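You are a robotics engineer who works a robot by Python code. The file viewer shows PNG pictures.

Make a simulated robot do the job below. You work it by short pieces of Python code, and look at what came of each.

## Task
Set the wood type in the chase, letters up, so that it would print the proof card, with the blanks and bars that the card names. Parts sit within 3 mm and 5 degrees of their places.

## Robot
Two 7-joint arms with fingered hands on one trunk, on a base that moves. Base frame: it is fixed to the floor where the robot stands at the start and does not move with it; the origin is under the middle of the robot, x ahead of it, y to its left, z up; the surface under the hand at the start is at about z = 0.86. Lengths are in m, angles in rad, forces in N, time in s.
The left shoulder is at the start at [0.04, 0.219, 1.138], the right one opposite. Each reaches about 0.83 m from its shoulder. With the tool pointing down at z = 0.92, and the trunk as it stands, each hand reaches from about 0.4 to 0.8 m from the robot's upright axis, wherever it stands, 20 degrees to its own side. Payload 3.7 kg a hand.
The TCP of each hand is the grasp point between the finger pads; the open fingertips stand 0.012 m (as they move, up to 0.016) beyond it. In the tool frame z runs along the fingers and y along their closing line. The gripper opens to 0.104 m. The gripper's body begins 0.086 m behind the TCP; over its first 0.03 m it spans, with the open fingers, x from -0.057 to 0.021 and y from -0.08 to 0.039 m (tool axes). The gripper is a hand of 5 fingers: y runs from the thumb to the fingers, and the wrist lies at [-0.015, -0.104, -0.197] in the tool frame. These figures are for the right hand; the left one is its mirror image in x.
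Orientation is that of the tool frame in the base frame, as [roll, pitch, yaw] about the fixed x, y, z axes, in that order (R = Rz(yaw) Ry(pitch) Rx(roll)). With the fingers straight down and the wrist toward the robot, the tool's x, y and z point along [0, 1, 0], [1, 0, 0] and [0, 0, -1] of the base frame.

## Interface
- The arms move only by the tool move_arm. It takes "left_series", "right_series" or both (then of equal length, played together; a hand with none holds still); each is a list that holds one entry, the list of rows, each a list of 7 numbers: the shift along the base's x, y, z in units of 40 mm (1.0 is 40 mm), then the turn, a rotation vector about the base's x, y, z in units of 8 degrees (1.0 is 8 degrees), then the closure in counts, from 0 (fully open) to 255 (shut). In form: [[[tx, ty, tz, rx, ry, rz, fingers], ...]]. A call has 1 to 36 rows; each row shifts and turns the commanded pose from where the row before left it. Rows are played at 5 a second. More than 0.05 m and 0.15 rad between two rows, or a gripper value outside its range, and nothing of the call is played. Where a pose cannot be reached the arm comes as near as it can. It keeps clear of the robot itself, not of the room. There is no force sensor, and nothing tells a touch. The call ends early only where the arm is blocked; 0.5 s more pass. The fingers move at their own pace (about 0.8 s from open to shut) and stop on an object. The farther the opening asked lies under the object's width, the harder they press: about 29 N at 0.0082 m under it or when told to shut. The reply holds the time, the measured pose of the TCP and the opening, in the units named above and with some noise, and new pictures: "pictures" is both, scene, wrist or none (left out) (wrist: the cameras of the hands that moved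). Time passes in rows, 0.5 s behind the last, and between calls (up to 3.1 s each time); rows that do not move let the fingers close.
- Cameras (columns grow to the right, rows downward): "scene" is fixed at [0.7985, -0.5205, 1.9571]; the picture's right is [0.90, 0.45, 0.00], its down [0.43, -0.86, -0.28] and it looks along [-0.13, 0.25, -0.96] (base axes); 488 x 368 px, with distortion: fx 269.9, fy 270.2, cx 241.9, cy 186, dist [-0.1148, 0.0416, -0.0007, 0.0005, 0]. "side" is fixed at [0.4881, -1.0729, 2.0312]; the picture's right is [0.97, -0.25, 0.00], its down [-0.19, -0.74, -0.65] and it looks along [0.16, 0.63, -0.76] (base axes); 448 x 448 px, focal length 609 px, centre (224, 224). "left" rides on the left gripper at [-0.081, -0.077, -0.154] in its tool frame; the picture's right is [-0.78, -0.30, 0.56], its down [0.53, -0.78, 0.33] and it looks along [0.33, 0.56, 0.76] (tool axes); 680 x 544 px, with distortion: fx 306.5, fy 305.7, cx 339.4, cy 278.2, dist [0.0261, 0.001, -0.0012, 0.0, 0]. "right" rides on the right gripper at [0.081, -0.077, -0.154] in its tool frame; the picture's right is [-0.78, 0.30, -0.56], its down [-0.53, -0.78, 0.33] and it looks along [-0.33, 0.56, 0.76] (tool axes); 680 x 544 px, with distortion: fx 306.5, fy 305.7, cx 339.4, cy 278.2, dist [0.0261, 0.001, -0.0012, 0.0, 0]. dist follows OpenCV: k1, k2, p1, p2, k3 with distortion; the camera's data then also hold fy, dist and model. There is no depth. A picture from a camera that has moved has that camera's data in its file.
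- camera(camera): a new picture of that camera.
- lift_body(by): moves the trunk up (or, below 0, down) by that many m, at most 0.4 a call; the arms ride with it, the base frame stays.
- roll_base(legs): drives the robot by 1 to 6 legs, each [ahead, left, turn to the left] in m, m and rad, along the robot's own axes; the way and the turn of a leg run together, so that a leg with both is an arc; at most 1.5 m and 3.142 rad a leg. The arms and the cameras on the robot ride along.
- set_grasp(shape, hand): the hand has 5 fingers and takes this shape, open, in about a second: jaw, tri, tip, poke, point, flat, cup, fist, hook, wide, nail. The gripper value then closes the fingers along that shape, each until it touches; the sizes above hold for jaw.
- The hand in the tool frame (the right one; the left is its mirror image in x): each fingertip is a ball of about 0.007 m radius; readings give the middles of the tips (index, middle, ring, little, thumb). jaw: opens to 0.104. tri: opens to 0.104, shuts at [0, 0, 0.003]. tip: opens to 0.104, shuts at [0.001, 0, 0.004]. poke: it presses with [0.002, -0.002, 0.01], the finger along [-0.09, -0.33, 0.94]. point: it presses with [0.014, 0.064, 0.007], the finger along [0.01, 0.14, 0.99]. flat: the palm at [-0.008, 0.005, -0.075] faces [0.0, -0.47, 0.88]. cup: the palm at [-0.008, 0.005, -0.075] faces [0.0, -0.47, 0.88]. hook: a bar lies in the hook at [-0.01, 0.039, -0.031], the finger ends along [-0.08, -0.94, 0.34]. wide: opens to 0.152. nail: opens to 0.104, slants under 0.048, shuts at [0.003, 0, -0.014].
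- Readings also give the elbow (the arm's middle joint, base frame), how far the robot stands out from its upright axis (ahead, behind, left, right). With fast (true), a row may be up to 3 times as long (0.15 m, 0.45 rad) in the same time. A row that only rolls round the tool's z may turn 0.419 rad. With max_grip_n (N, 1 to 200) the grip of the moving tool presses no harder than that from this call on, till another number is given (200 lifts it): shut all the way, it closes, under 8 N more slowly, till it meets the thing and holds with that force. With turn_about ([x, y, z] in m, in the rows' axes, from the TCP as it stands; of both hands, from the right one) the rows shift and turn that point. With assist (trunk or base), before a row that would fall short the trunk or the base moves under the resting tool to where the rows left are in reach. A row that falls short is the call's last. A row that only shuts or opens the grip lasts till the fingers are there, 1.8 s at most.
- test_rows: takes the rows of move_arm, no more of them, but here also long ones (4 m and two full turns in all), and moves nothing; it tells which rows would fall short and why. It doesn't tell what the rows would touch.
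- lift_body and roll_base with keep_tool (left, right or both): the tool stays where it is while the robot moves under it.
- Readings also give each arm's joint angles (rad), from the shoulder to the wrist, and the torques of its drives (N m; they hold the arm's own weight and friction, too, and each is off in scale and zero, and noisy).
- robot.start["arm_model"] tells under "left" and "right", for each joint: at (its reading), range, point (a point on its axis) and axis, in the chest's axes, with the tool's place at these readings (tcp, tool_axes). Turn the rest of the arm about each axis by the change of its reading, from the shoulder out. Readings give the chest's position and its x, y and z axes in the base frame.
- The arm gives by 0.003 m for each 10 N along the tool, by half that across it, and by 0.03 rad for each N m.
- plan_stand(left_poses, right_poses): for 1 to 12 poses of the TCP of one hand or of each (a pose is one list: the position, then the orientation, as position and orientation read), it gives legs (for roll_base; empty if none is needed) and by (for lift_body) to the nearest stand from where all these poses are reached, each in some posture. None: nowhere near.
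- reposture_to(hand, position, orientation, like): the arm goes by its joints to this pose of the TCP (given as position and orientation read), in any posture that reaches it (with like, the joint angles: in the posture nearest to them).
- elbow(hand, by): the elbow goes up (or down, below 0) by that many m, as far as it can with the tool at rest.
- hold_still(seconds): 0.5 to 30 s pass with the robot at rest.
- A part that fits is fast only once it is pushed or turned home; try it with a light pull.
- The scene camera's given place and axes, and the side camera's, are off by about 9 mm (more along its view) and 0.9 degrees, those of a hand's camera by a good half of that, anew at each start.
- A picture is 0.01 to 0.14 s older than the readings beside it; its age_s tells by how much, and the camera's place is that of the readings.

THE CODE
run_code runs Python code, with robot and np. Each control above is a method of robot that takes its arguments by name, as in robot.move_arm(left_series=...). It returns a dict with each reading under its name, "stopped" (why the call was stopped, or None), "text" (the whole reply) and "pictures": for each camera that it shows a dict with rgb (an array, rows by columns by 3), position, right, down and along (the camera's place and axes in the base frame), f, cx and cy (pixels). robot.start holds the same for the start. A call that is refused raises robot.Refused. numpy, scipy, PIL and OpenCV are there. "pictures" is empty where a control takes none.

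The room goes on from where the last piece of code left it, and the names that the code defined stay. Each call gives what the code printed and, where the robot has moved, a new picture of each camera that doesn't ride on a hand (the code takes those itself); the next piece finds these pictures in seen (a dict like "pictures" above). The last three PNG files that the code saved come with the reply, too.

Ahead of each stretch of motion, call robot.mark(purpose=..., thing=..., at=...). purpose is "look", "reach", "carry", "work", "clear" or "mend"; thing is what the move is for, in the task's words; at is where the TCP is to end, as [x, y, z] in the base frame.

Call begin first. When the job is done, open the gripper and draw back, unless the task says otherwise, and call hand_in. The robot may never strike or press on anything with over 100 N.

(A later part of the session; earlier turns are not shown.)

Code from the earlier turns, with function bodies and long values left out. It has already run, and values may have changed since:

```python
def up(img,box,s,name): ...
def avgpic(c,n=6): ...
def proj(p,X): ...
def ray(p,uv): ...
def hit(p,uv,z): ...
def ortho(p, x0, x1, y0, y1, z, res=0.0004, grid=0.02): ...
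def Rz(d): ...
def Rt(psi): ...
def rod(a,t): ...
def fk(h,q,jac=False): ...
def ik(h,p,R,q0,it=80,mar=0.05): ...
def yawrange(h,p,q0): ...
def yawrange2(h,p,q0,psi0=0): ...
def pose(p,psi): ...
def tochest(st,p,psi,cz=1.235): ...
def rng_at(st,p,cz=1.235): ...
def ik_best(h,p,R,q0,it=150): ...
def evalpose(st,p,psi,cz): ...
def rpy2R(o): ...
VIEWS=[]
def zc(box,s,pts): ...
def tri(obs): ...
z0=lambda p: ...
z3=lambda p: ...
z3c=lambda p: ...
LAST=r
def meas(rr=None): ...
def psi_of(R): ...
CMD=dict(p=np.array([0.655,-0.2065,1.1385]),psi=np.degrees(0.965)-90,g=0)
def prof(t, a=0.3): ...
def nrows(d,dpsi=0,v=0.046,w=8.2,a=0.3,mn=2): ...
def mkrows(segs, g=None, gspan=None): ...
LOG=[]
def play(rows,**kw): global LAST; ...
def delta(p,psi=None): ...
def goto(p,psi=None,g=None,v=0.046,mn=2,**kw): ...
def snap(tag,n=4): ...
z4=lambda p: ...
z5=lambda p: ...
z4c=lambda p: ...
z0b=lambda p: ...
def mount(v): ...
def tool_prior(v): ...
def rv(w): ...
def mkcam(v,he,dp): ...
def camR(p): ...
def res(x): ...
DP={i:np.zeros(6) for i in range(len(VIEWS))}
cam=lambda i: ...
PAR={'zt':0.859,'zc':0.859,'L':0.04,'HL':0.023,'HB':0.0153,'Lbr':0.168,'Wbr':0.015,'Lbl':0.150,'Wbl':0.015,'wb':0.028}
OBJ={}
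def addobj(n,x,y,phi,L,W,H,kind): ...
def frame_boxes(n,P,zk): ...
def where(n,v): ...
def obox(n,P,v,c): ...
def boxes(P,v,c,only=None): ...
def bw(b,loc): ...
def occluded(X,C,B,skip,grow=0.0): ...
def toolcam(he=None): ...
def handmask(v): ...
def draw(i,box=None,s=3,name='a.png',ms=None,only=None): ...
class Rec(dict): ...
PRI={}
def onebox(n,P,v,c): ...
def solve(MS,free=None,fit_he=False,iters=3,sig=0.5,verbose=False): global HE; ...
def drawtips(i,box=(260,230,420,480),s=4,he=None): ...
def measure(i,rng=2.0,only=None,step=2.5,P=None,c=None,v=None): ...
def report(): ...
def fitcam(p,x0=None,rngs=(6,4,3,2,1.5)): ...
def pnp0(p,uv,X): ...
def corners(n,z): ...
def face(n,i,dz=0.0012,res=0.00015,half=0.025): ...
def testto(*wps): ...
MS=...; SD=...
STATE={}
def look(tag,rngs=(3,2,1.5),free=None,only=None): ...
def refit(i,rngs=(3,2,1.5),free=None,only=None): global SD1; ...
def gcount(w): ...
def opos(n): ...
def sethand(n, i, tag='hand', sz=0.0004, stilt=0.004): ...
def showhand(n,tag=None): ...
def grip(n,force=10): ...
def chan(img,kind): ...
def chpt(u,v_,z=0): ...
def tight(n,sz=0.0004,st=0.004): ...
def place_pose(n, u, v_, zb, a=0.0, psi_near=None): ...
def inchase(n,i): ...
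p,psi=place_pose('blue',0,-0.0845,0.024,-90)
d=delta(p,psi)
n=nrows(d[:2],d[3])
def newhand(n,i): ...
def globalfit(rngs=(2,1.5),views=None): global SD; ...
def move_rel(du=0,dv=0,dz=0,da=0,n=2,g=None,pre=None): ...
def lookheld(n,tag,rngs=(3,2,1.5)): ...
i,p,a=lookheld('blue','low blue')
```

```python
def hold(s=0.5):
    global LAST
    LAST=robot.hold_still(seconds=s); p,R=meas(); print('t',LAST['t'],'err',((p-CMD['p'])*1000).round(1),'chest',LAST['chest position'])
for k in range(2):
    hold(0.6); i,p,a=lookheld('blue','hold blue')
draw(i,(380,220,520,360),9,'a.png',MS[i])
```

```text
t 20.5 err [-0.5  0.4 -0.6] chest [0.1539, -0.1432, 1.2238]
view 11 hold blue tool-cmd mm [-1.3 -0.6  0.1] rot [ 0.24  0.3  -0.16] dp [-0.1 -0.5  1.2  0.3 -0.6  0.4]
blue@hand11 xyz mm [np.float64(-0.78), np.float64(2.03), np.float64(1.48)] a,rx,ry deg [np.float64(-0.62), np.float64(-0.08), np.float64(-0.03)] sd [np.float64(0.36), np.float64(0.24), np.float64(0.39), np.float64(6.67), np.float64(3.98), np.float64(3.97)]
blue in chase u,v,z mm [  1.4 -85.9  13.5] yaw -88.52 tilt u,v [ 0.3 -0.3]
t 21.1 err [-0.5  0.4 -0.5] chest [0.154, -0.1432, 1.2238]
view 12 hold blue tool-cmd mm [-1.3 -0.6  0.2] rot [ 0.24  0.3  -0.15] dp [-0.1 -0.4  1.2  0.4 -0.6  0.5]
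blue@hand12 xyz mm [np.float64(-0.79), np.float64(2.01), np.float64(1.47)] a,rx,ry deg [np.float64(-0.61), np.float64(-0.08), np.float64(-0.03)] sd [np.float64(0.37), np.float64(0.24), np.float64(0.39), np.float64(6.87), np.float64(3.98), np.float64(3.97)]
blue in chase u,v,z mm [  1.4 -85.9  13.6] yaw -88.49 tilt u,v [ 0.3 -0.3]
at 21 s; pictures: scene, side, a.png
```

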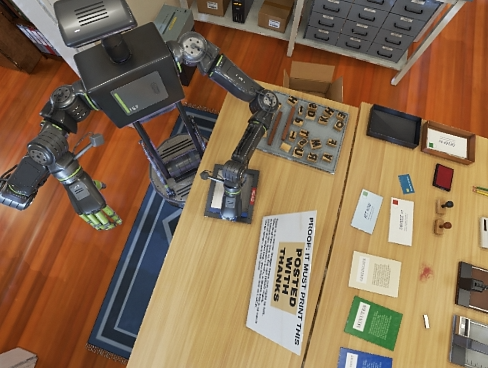

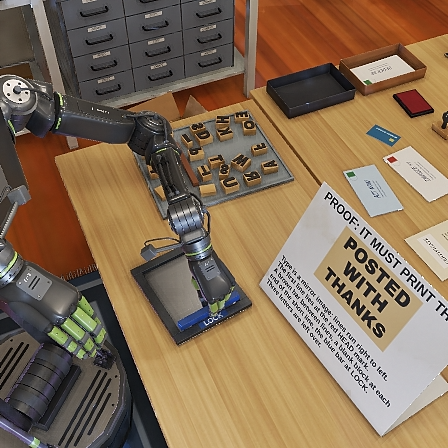

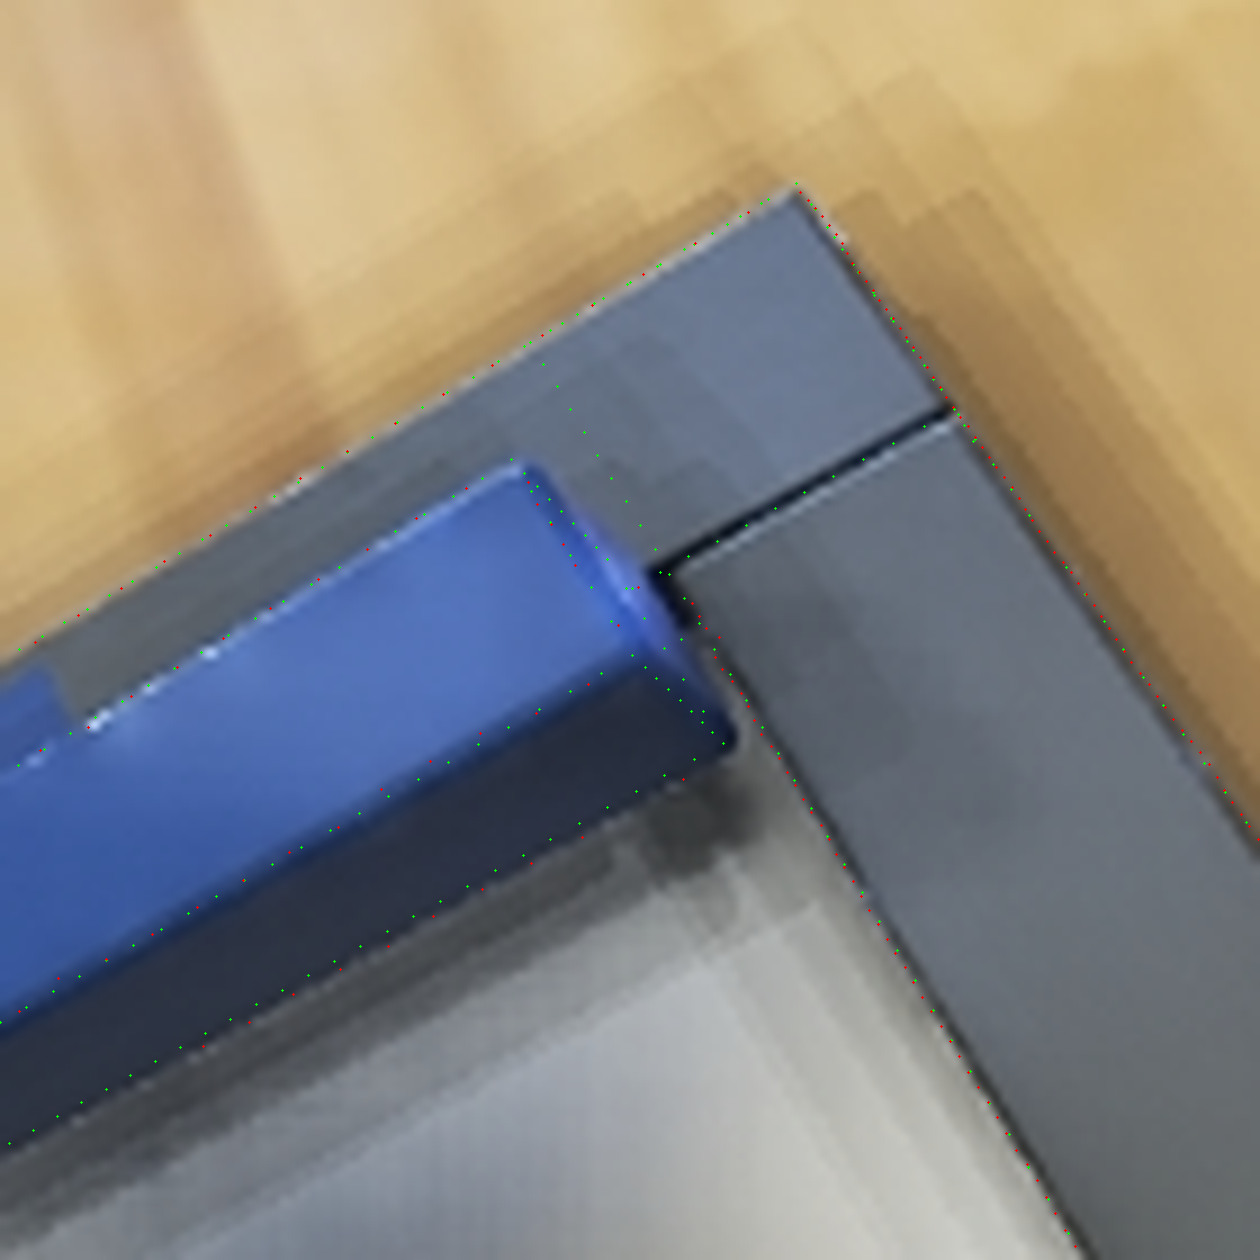

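```python
print([(l[3]['left_fingertips'][0],l[3]['left_fingertips'][4]) for l in LOG[-4:]])
def ch4(du=0,dv=0,dz=0,da=0): return np.r_[rod(np.array([0,0,1.]),PAR['ch.a'])@[du,dv,dz],da]
def showhand(n,tag=None):
    k=n+'@'+(tag or STATE[n]); print(k,'xyz mm %.1f %.1f %.1f'%tuple(PAR[k+s_]*1000 for s_ in('.x','.y','.z')),'a,rx,ry deg %.2f %.2f %.2f'%tuple(np.degrees(PAR[k+s_]) for s_ in('.a','.rx','.ry')))
play(mkrows([(ch4(-0.001,0.0015,0,-1.4),0,2),(ch4(dz=-0.0075),2,3)]))
i,p,a=lookheld('blue','in blue')
draw(i,(300,200,520,420),6,'a.png',MS[i])
```

```text
[([-0.001, 0.0121, 0.0038], [-0.0001, -0.0131, 0.0033]), ([-0.001, 0.0121, 0.0038], [-0.0001, -0.0131, 0.0033]), ([-0.001, 0.0121, 0.0038], [-0.0001, -0.0131, 0.0033]), ([-0.001, 0.0121, 0.0038], [-0.0004, -0.0138, 0.0025])]
t 22.3 cmd [ 0.6407 -0.3716  0.8882] -71.3 err mm [0.  0.5 1.2] rot [0.27 0.21 0.26] w 0.009 
view 13 in blue tool-cmd mm [-1.2  0.2  1.4] rot [0.22 0.21 0.23] dp [-0.9 -0.1 -0.   0.1 -0.4  0.4]
blue@hand13 xyz mm -0.9 2.0 1.5 a,rx,ry deg -0.64 -0.08 -0.03
blue in chase u,v,z mm [  0.8 -83.6   7.3] yaw -89.55 tilt u,v [ 0.2 -0.2]
at 22 s; pictures: scene, side, a.png
```

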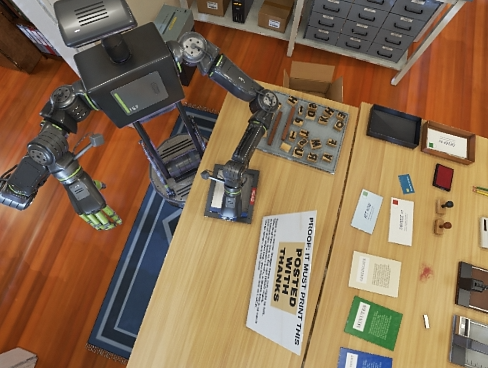

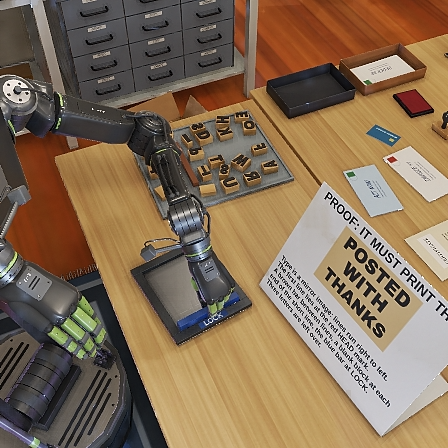

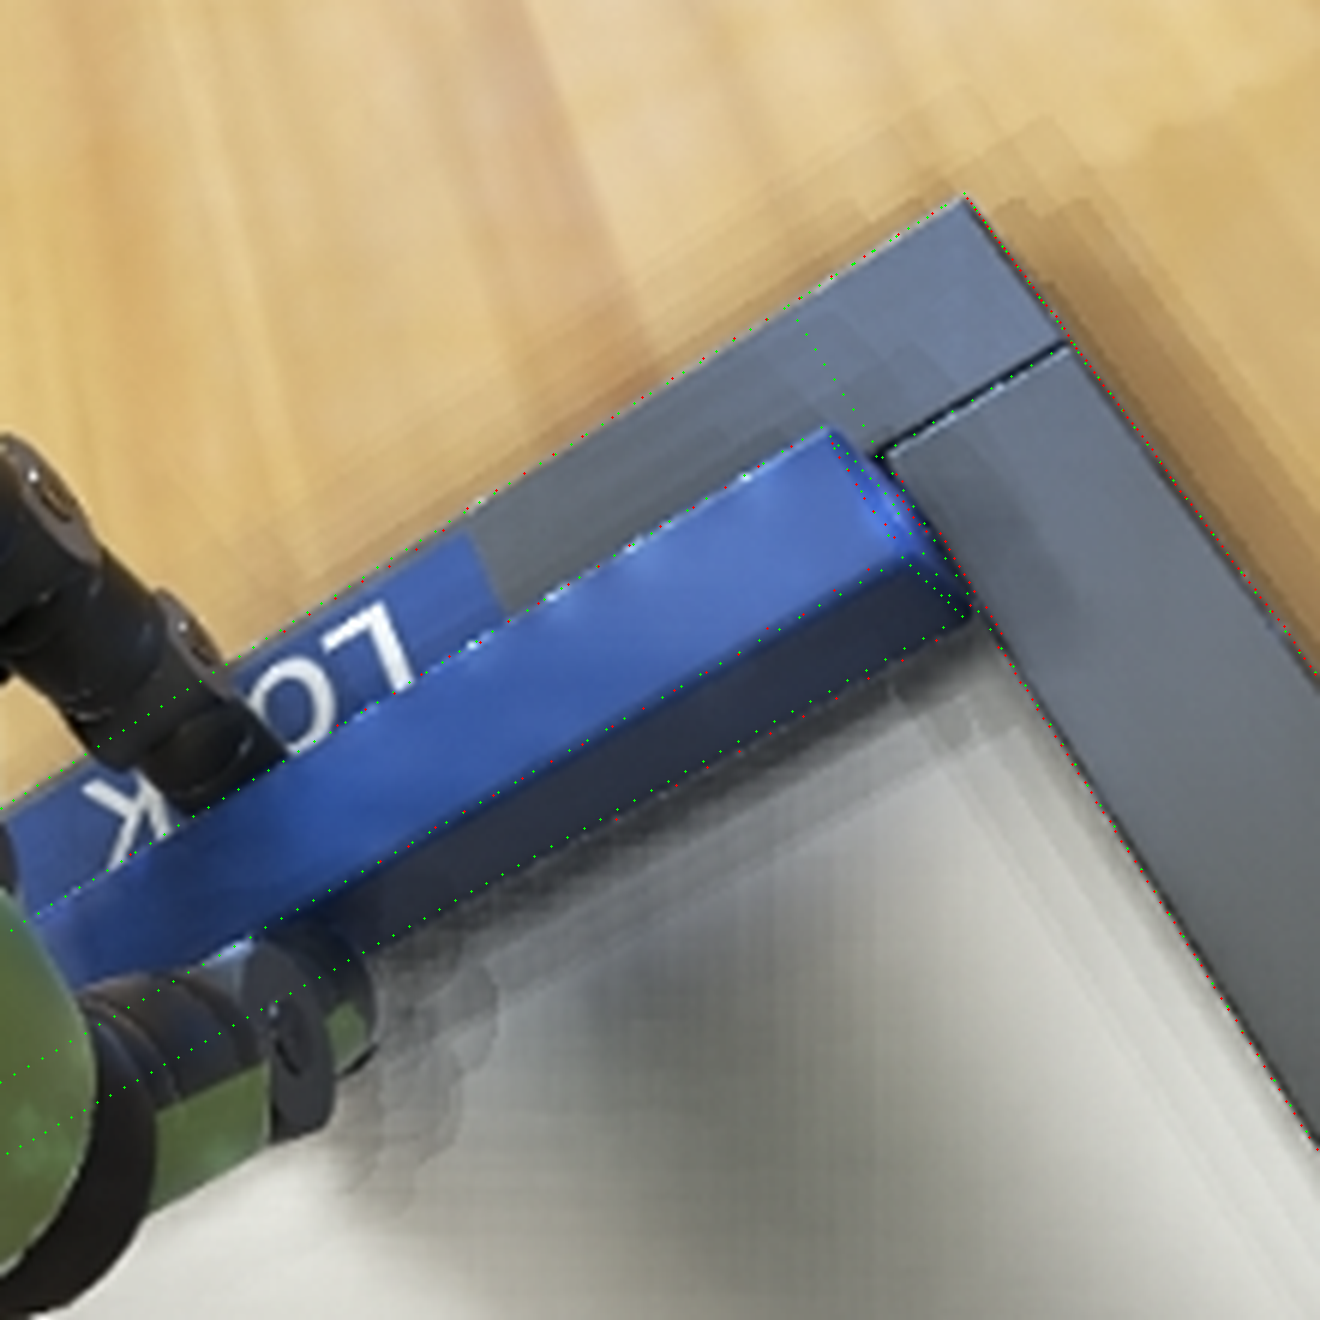

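```python
print(LAST['left_joint torques'])
play(mkrows([(ch4(0,-0.0026,0,-0.3),0,2),(ch4(dz=-0.0045),1,3)]))
i,p,a=lookheld('blue','down blue'); print(LAST['left_joint torques'],LAST['left_fingertips'])
draw(i,(300,200,520,420),6,'a.png',MS[i])
```

```text
[9.47, 1.28, 4.67, 3.16, -0.32, 0.42, -0.1]
t 23.5 cmd [ 0.6415 -0.3741  0.8837] -71.6 err mm [-1.2  0.2  3.9] rot [-0.1   0.21 -0.07] w 0.0104 
view 14 down blue tool-cmd mm [-1.6 -0.   4.8] rot [-0.09  0.17 -0.04] dp [-0.3 -0.4  0.8  0.2 -0.5  0.6]
blue@hand14 xyz mm -2.5 2.2 1.5 a,rx,ry deg -0.50 -0.07 -0.02
blue in chase u,v,z mm [  0.4 -84.8   6.2] yaw -89.98 tilt u,v [0.3 0.1]
[7.87, 1.84, 3.27, 1.31, -0.46, 0.16, -0.17] [[-0.0011, 0.01, 0.0029], [0.0076, -0.0025, -0.0586], [0.0246, -0.0039, -0.0653], [0.0363, -0.0057, -0.0701], [0.0002, -0.0156, 0.0029]]
at 23 s; pictures: scene, side, a.png
```

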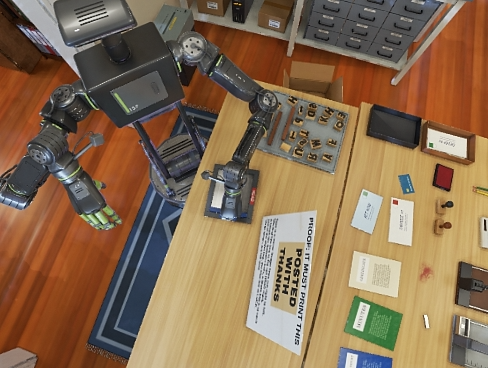

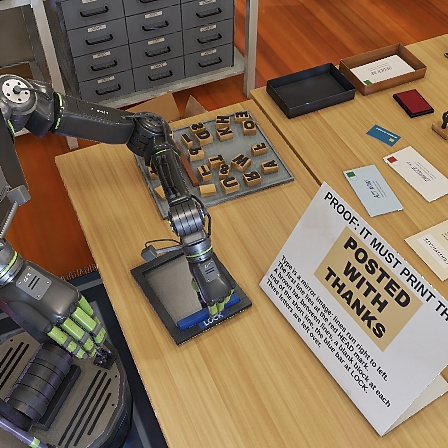

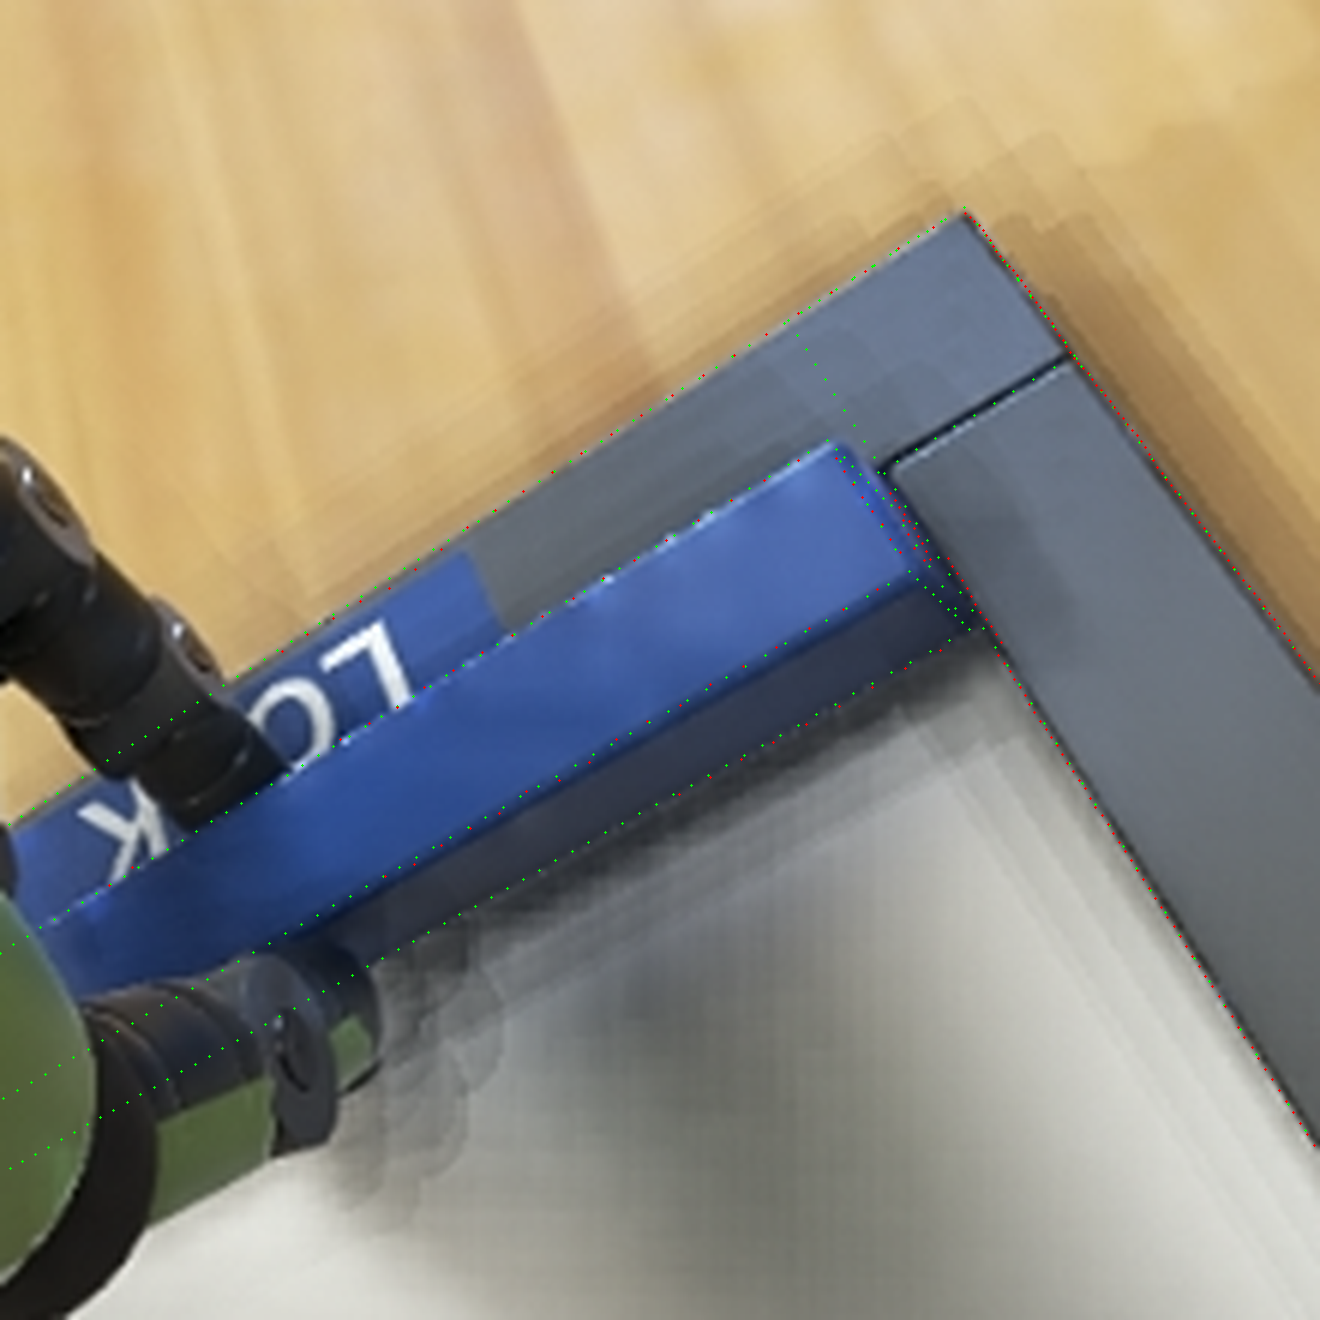

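```python
TIPZ=0.0135
def setchase(n,p,a,tag):
    k=n+'@'+tag; PAR[k+'.x'],PAR[k+'.y'],PAR[k+'.a']=p[0],p[1],np.radians(a); STATE[n]=tag
def lookchase(tag,new=None,rngs=(4,3,2,1.5),moved=None):
    # new picture; parts in the chase get fresh poses
    v=snap(tag); i=len(VIEWS)-1; DP[i]=np.zeros(6)
    for n,w in list(STATE.items()):
        if w and w.startswith('c') and (moved is None or n in moved):
            k=n+'@'+w; setchase(n,(PAR[k+'.x'],PAR[k+'.y']),np.degrees(PAR[k+'.a']),'c%d'%i)
    v['state']=dict(STATE); refit(i,rngs,free=lambda k:'@c%d.'%i in k); return i
def cpose(n): k=n+'@'+STATE[n]; return PAR[k+'.x'],PAR[k+'.y'],np.degrees(PAR[k+'.a'])
def showchase():
    for n,w in STATE.items():
        if w and w.startswith('c'):
            k=n+'@'+w; u,v_,a=cpose(n); print('  %-4s u %.1f v %.1f a %.1f  sd %.2f %.2f %.1f'%(n,u*1000,v_*1000,a,SD1.get(k+'.x',0)*1000,SD1.get(k+'.y',0)*1000,np.degrees(SD1.get(k+'.a',0))))
robot.mark(purpose='clear',thing='blue bar',at=list(map(float,CMD['p']+[0,0,0.005])))
play(mkrows([(ch4(dz=0.0055),0,2)])+[[0,0,0,0,0,0,gcount(0.017)]])
setchase('blue',(0.0004,-0.086),-90,'c0')
i=lookchase('rel blue'); showchase(); print(LAST['left_fingertips'])
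draw(i,(300,200,520,420),6,'a.png',MS[i])
```

```text
t 25.0 cmd [ 0.6415 -0.3741  0.8892] -71.6 err mm [-0.8  0.2 -1.9] rot [0.38 0.25 0.04] w 0.018 
view 15 rel blue tool-cmd mm [-1.2  0.  -0.9] rot [0.33 0.25 0.04] dp [-0.1 -0.5  1.   0.2 -0.6 -0.1]
  blue u 0.3 v -83.6 a -88.1  sd 0.63 0.28 0.3
[[-0.0015, 0.0121, 0.003], [0.0076, -0.0025, -0.0586], [0.0246, -0.0039, -0.0653], [0.0363, -0.0057, -0.0701], [-0.0005, -0.0191, 0.003]]
at 25 s; pictures: scene, side, a.png
```

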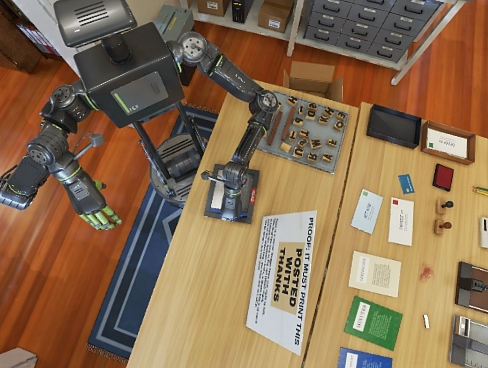

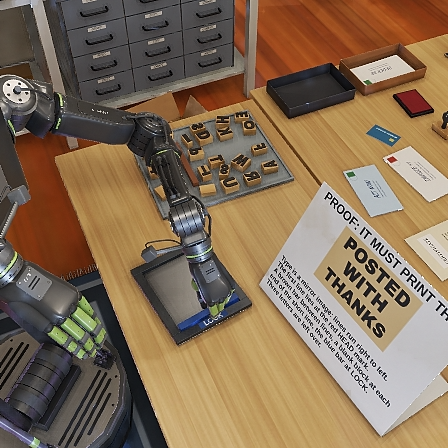

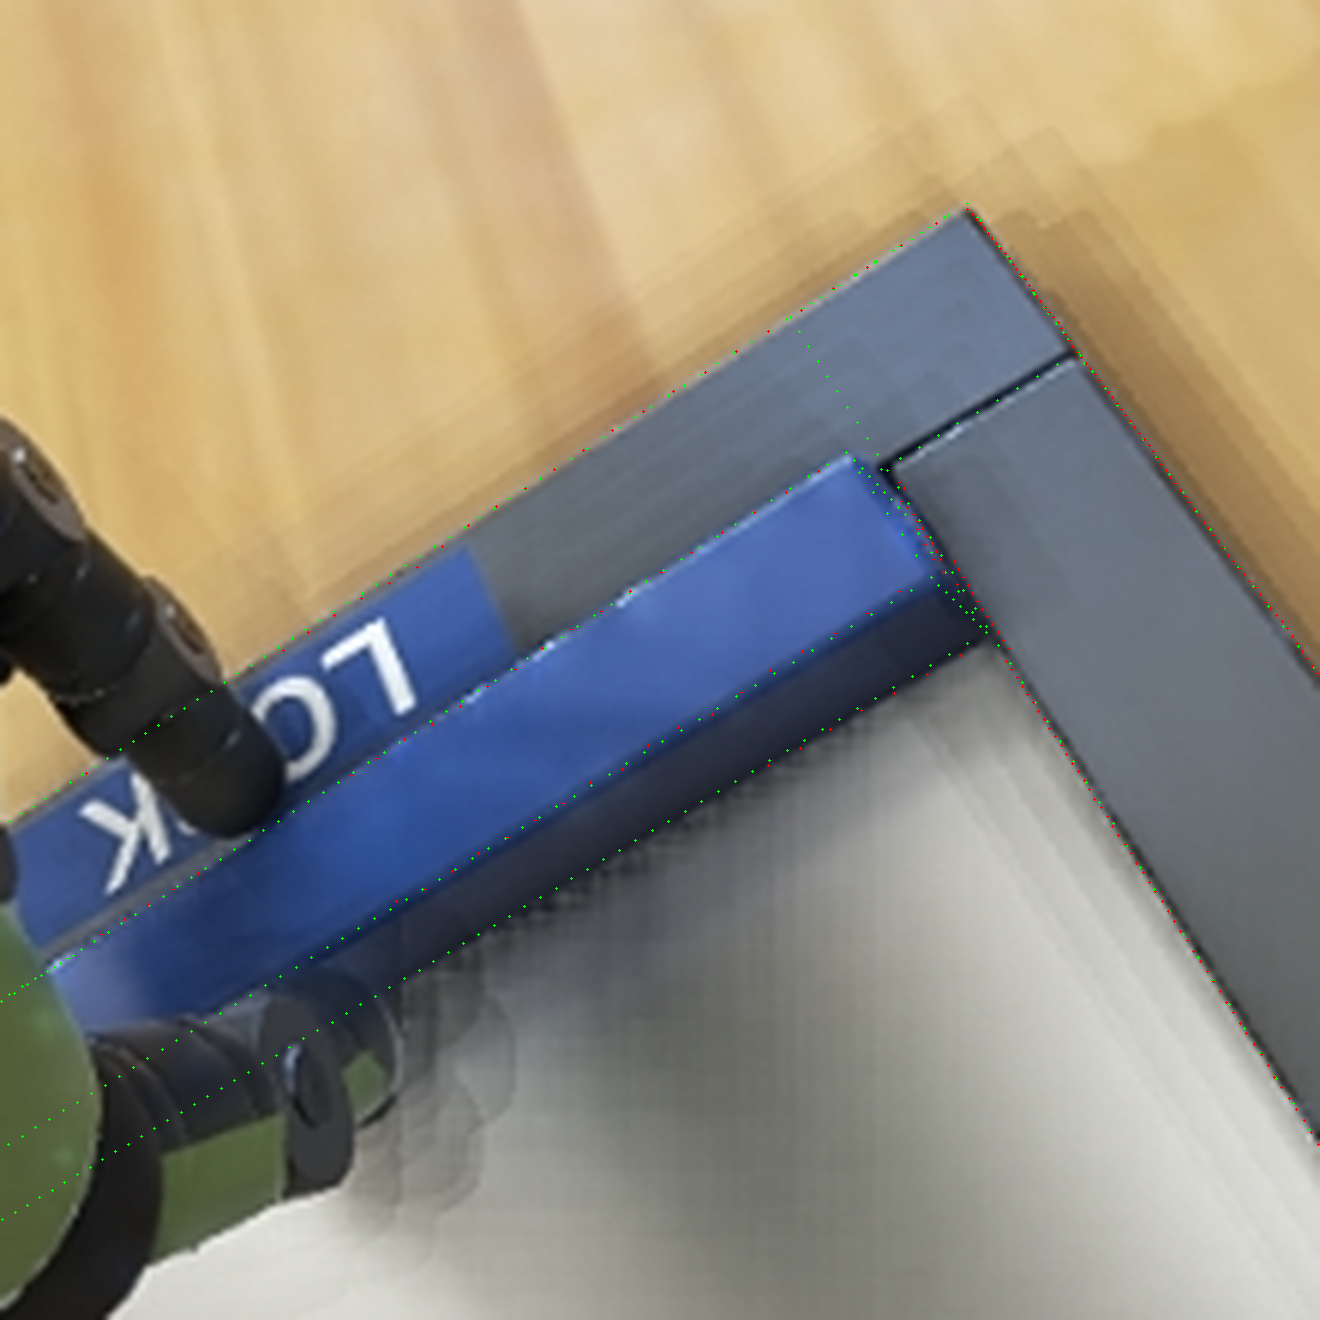

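```python
robot.mark(purpose='work',thing='blue bar',at=list(map(float,CMD['p']+ch4(0,-0.0055,0.0015)[:3])))
play(mkrows([(ch4(dz=0.0018),0,2),(ch4(dv=-0.0055),1,4)]))
setchase('blue',(0.0003,-0.086),-90,'c0')
i=lookchase('push blue'); showchase(); print(LAST['left_fingertips'])
draw(i,(300,200,520,420),6,'a.png',MS[i])
```

```text
t 26.5 cmd [ 0.6432 -0.3793  0.891 ] -71.6 err mm [-1.5  2.6 -1.3] rot [0.38 0.25 0.04] w 0.0175 
view 16 push blue tool-cmd mm [-1.8  1.1 -0.2] rot [0.36 0.27 0.01] dp [ 0.5 -1.   1.1  0.1 -0.5  0.7]
  blue u 0.7 v -86.5 a -90.3  sd 0.30 0.27 0.3
[[-0.001, 0.0148, 0.0037], [0.0078, -0.0039, -0.0505], [0.0245, -0.007, -0.0577], [0.0368, -0.0087, -0.0652], [-0.0001, -0.0195, 0.0028]]
at 26 s; pictures: scene, side, a.png
```

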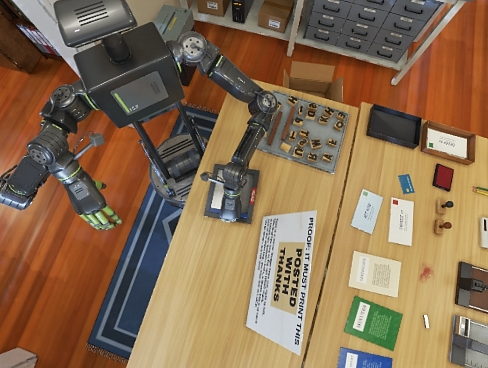

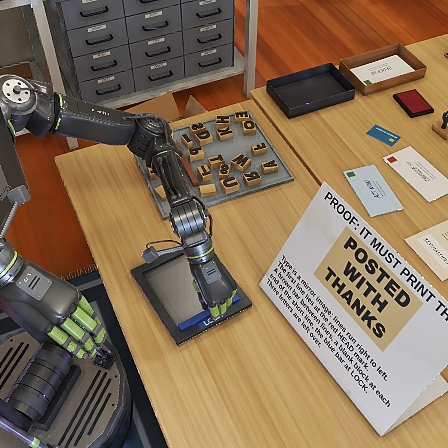

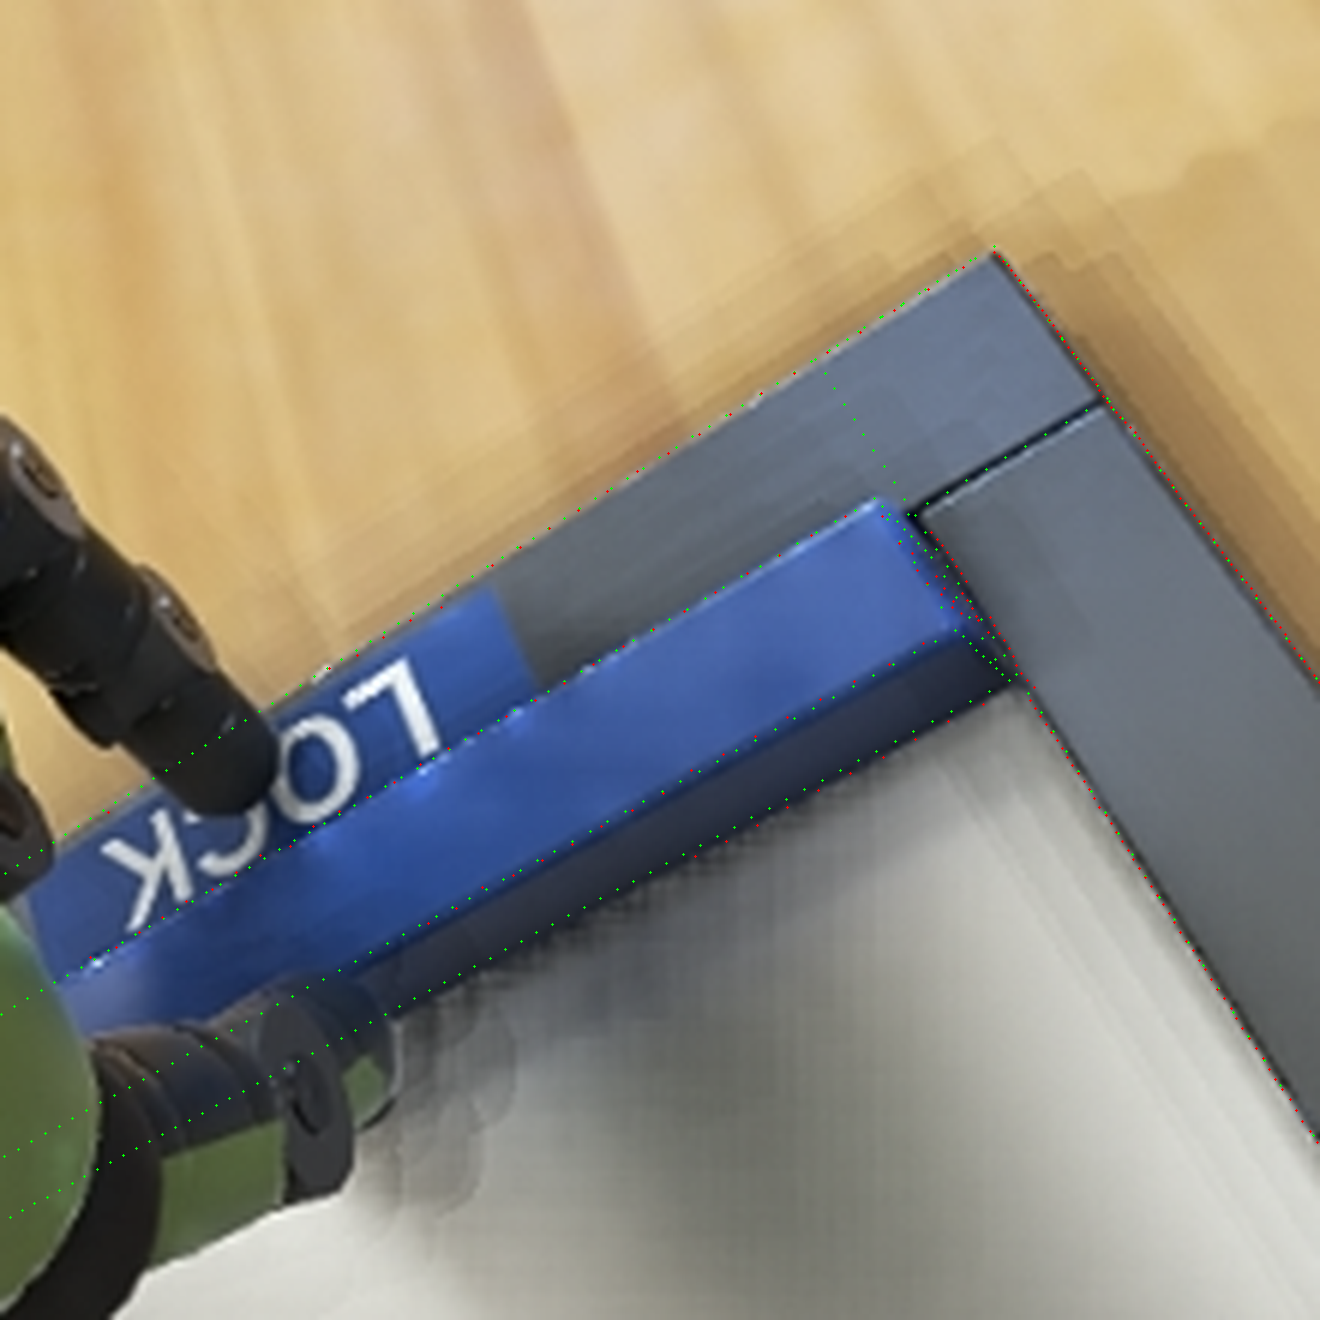

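```python
ZTR=0.932; ZHOV=0.908; DEPTH=0.003   # part top lies DEPTH under the TCP
def transit(p,psi,g=None,ztr=ZTR,pre=None,settle=1,lift_rows=3,**kw):
    d=delta(p,psi); upz=max(ztr-CMD['p'][2],0.0); segs=[]; s0=0
    if pre is not None: segs.append((pre,0,1)); d=d-pre
    n=nrows(d[:2],d[3],v=0.045,w=8.3,a=0.3,mn=4)
    if upz>0.001: segs.append((np.array([0,0,upz,0]),0,lift_rows+1)); s0=lift_rows-1
    segs.append((d*[1,1,0,1],s0,n)); dn=d[2]-upz
    if abs(dn)>1e-5: segs.append((np.array([0,0,dn,0]),s0+n-3,4))
    N=max(s+m for _,s,m in segs)
    rows=mkrows(segs,g,(s0+1,min(N,s0+5)))
    rows+=[[0.,0,0,0,0,0,rows[-1][6]]]*settle
    t=robot.test_rows(left_series=[rows[:36]])
    if 'every row is in reach' not in t['text']: print(t['text']); raise RuntimeError('reach')
    return play(rows,**kw)
def grasp_pose(n,psi_off=0,psi_near=None):
    xy,a=opos(n); psi=a+psi_off
    if psi_near is not None: psi+=360*round((psi_near-psi)/360)
    return np.r_[xy+0.0006*np.array([np.cos(np.radians(psi)),np.sin(np.radians(psi))]),PAR['zt']+PAR[OBJ[n]['H']]+DEPTH],psi
def clearance(n,psi,opening,off=(0,0)):
    xy,_=opos(n); f=np.array([np.cos(np.radians(psi)),np.sin(np.radians(psi))]); out=[]
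    for s_ in(1,-1):
        q=xy+np.array(off)+s_*f*(opening/2+0.0073); best=(9,'')
        for m in OBJ:
            if m==n or STATE.get(m,'tray')!='tray': continue
            b=obox(m,PAR,{},None); l=np.abs(b[1][:2,:2].T@(q-b[0][:2]))-b[2][:2]/2
            best=min(best,(np.linalg.norm(np.maximum(l,0))-0.007,m))
        out.append('%s %.1f'%(best[1],best[0]*1000))
    print('finger clearance (index, thumb):',out)
NAMES={'b1':'blank block','b2':'blank block','br1':'brown bar','br2':'brown bar','blue':'blue bar'}
nm=lambda n: NAMES.get(n,'letter '+n[0])
JOB={}
def approach(n,psi_off=0,psi_near=None,extra=0.008,pre=None):
    p,psi=grasp_pose(n,psi_off,psi_near); w=PAR[OBJ[n]['L' if psi_off%180==0 else 'W']]
    JOB.update(n=n,psi_off=psi_off,psi=psi,w=w); clearance(n,psi,w+extra)
    robot.mark(purpose='reach',thing=nm(n),at=list(map(float,p)))
    transit(np.r_[p[:2],ZHOV],psi,gcount(w+extra),pre=pre)
    i=look('hover '+n); return i
i=approach('b2',pre=ch4(dv=0.0015))
hold(0.5); i=look('hover b2 later'); draw(i,None,2,'a.png',MS[i])
```

```text
finger clearance (index, thumb): ['br2 19.3', 'T3 26.3']
t 30.9 cmd [0.6085 0.0147 0.908 ] -69.5 err mm [-0.6 -0.3  6.2] rot [ 0.04  0.32 -0.08] w 0.0463 
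view 17 hover b2 tool-cmd mm [-2.9 -0.1  5.1] rot [ 0.07  0.36 -0.12] dp [-1.6  0.4 -1.2  0.4  0.1  0.1]
t 31.4 err [-1.9  1.1  1.5] chest [0.1528, -0.1412, 1.2234]
view 18 hover b2 later tool-cmd mm [-1.3 -0.   4. ] rot [ 0.06  0.22 -0.03] dp [ 0.6 -0.3  2.3  0.1 -1.9  1. ]
at 31 s; pictures: scene, side, a.png
```

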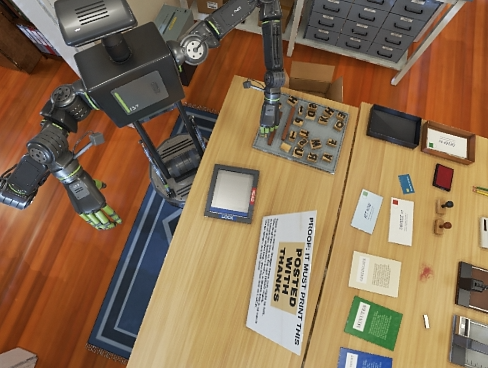

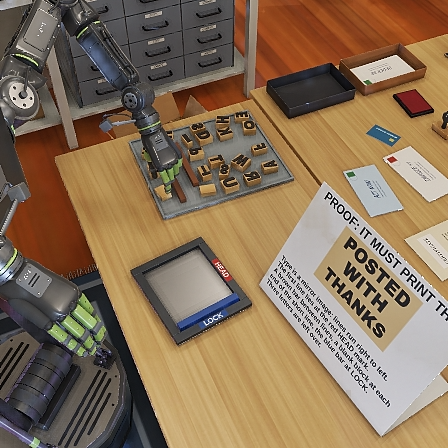

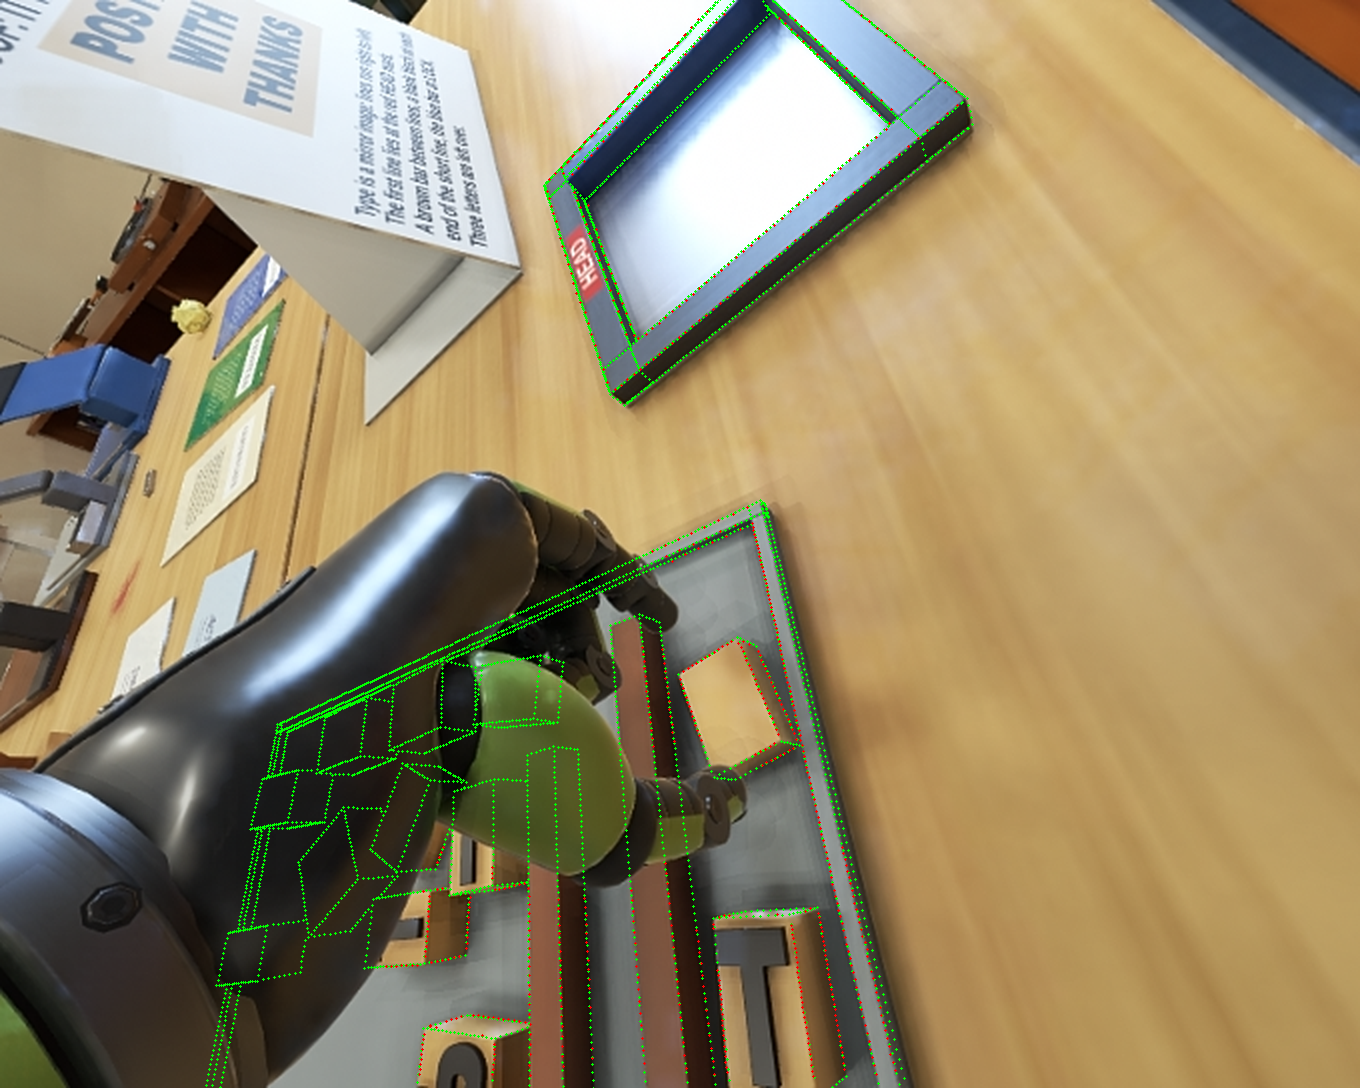

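```python
print(LOG[-1][3]['chest position'],LOG[-1][3]['left_joint angles'],LOG[-1][3]['left_elbow'],LAST['left_joint angles'])
for k in range(2):
    hold(0.5); i=look('hover b2 later'); print(LAST['left_joint angles'])
```

```text
[0.1531, -0.1414, 1.2233] [0.689, 1.915, -1.347, 2.199, 1.888, -0.316, -0.642] [0.436, 0.2977, 1.2901] [0.684, 1.904, -1.353, 2.192, 1.88, -0.307, -0.639]
t 31.9 err [-1.3  1.4  0.3] chest [0.1528, -0.1412, 1.2233]
view 19 hover b2 later tool-cmd mm [-2.5 -0.1  1.5] rot [ 0.05  0.34 -0.08] dp [ 0.1 -1.2  0.   0.2 -0.4  0. ]
[0.682, 1.902, -1.354, 2.192, 1.878, -0.305, -0.641]
t 32.4 err [-2.1 -0.4  3.4] chest [0.153, -0.1413, 1.2233]
view 20 hover b2 later tool-cmd mm [-3.  -0.5  3.5] rot [ 0.04  0.28 -0.11] dp [-0.9  0.  -0.6 -0.3  0.1  0.4]
[0.686, 1.911, -1.349, 2.199, 1.881, -0.311, -0.639]
at 32 s; pictures: scene, side
```

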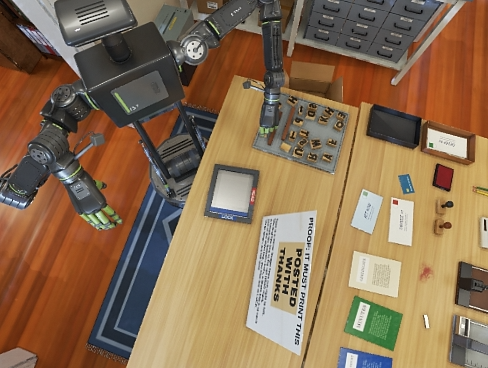

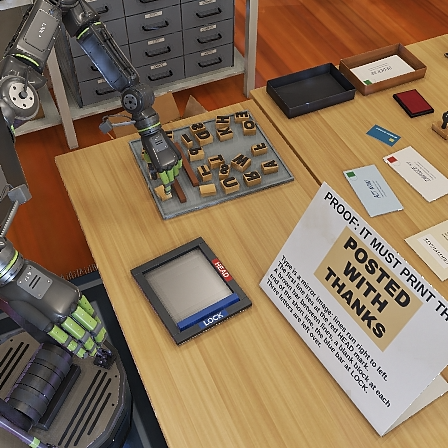

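```python
print([(VIEWS[j]['age_s']) for j in range(17,21)])
for s_ in (0.6,0.7,0.5):
    hold(s_); i=look('hover b2 later'); print(LAST['left_joint angles'],VIEWS[i]['age_s'])
```

```text
[0.027, 0.036, 0.045, 0.021]
t 33.0 err [-3.   0.5  2. ] chest [0.1529, -0.1412, 1.2232]
view 21 hover b2 later tool-cmd mm [-2.8 -0.3  1.4] rot [ 0.04  0.36 -0.07] dp [ 0.4 -0.4 -0.5 -0.1 -1.   1.4]
[0.684, 1.906, -1.354, 2.196, 1.88, -0.307, -0.639] 0.02
t 33.7 err [-1.7  0.   4.9] chest [0.1531, -0.1413, 1.2233]
view 22 hover b2 later tool-cmd mm [-3.  -0.4  3.7] rot [ 0.04  0.28 -0.12] dp [-0.8 -0.4 -1.2 -0.1 -0.   0.9]
[0.686, 1.911, -1.349, 2.199, 1.881, -0.311, -0.639] 0.019
t 34.2 err [-0.5 -0.2  4. ] chest [0.1529, -0.1413, 1.2235]
view 23 hover b2 later tool-cmd mm [-1.4 -0.2  5.1] rot [ 0.05  0.   -0.04] dp [ 0.1  0.7  1.4  0.2 -1.2  0.5]
[0.684, 1.908, -1.353, 2.196, 1.876, -0.304, -0.639] 0.028
at 34 s; pictures: scene, side
```

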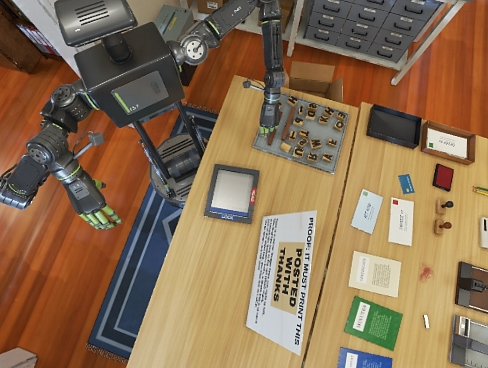

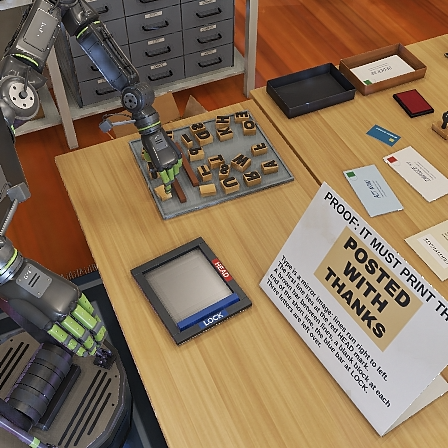

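```python
def smin(q):
    J=fk('left',q,True)[2].copy(); J[3:]*=0.3; return np.linalg.svd(J)[1][-1]
for l in LOG: q=np.array(l[3]['left_joint angles']); print(l[3]['t'],q,round(smin(q),3),l[3]['left_elbow'][2])
q=np.array(LAST['left_joint angles']); p,R=fk('left',q)
for s_ in(-1,1):
    qq=q.copy(); npv=None
    for k in range(24):
        n=np.linalg.svd(fk('left',qq,True)[2])[2][-1]
        n=n*s_ if npv is None else n*np.sign(n@npv); npv=n
        qq,e=ik('left',p,R,qq+0.15*n,10,0.02)
        if e>1e-3: break
        if k%2: print(s_,qq.round(2),round(smin(qq),3),(fk('left',qq,True)[3][3]+[0,0,1.2233]).round(3))
```

```text
7.9 [ 0.663  1.717 -0.735  1.916  1.737 -0.829 -0.14 ] 0.078 1.2522
9.9 [ 0.785  1.428 -0.799  0.897  2.142 -1.398 -1.456] 0.053 1.1835
11.3 [ 0.737  1.257 -0.848  0.688  2.154 -1.323 -1.637] 0.045 1.146
12.8 [ 0.737  1.257 -0.848  0.689  2.154 -1.323 -1.635] 0.045 1.146
14.1 [ 0.773  1.321 -0.827  0.775  2.126 -1.36  -1.553] 0.049 1.1629
18.9 [ 0.972  0.618 -1.131  1.698  0.894 -1.073  0.353] 0.109 1.0729
19.9 [ 0.962  0.606 -1.134  1.669  0.876 -1.058  0.358] 0.108 1.0693
22.3 [ 0.949  0.611 -1.138  1.665  0.881 -1.04   0.333] 0.106 1.0645
23.5 [ 0.949  0.604 -1.138  1.648  0.89  -1.026  0.314] 0.105 1.0675
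25.0 [ 0.953  0.6   -1.138  1.648  0.89  -1.035  0.316] 0.106 1.0652
26.5 [ 0.962  0.586 -1.136  1.632  0.895 -1.04   0.311] 0.106 1.0699
30.9 [ 0.689  1.915 -1.347  2.199  1.888 -0.316 -0.642] 0.035 1.2901
-1 [ 0.49  1.93 -1.21  2.2   2.   -0.24 -0.74] 0.031 [0.    0.523 1.304]
-1 [ 0.34  1.95 -1.11  2.2   2.18 -0.18 -0.89] 0.033 [0.012 0.52  1.316]
-1 [ 0.24  1.97 -1.04  2.2   2.38 -0.15 -1.07] 0.04 [0.022 0.518 1.325]
-1 [ 0.18  1.99 -1.    2.2   2.58 -0.13 -1.27] 0.047 [0.029 0.516 1.331]
-1 [ 0.13  2.   -0.97  2.2   2.8  -0.11 -1.47] 0.053 [0.034 0.514 1.336]
-1 [ 0.09  2.01 -0.95  2.2   2.95 -0.11 -1.61] 0.056 [0.038 0.513 1.339]
-1 [ 0.12  2.   -0.96  2.2   2.84 -0.11 -1.51] 0.054 [0.035 0.514 1.337]
-1 [ 0.12  2.   -0.96  2.2   2.84 -0.11 -1.51] 0.054 [0.035 0.514 1.337]
-1 [ 0.12  2.   -0.96  2.2   2.84 -0.11 -1.51] 0.054 [0.035 0.514 1.337]
-1 [ 0.12  2.   -0.96  2.2   2.84 -0.11 -1.51] 0.054 [0.035 0.514 1.337]
-1 [ 0.12  2.   -0.96  2.2   2.84 -0.11 -1.51] 0.054 [0.035 0.514 1.337]
-1 [ 0.12  2.   -0.96  2.2   2.84 -0.11 -1.51] 0.054 [0.035 0.514 1.337]
1 [ 0.9   1.9  -1.51  2.2   1.79 -0.38 -0.58] 0.04 [-0.027  0.526  1.27 ]
1 [ 1.12  1.9  -1.68  2.2   1.72 -0.45 -0.54] 0.048 [-0.039  0.526  1.252]
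1 [ 1.35  1.92 -1.85  2.2   1.67 -0.54 -0.52] 0.056 [-0.05   0.524  1.232]
1 [ 1.58  1.95 -2.01  2.2   1.62 -0.63 -0.51] 0.065 [-0.061  0.521  1.209]
1 [ 1.8   2.   -2.16  2.2   1.57 -0.74 -0.51] 0.075 [-0.072  0.515  1.18 ]
1 [ 2.02  2.07 -2.28  2.2   1.52 -0.87 -0.51] 0.087 [-0.081  0.505  1.145]
1 [ 2.23  2.17 -2.37  2.2   1.46 -1.03 -0.53] 0.1 [-0.086  0.488  1.103]
1 [ 2.42  2.3  -2.41  2.2   1.39 -1.2  -0.56] 0.113 [-0.084  0.465  1.058]
1 [ 2.58  2.43 -2.42  2.2   1.32 -1.39 -0.6 ] 0.124 [-0.072  0.435  1.013]
1 [ 2.71  2.55 -2.41  2.2   1.26 -1.55 -0.65] 0.133 [-0.055  0.408  0.98 ]
1 [ 2.71  2.55 -2.41  2.2   1.26 -1.55 -0.65] 0.133 [-0.055  0.408  0.98 ]
1 [ 2.71  2.55 -2.41  2.2   1.26 -1.55 -0.65] 0.133 [-0.055  0.408  0.98 ]
at 34 s; pictures: none, as the robot has not moved
```

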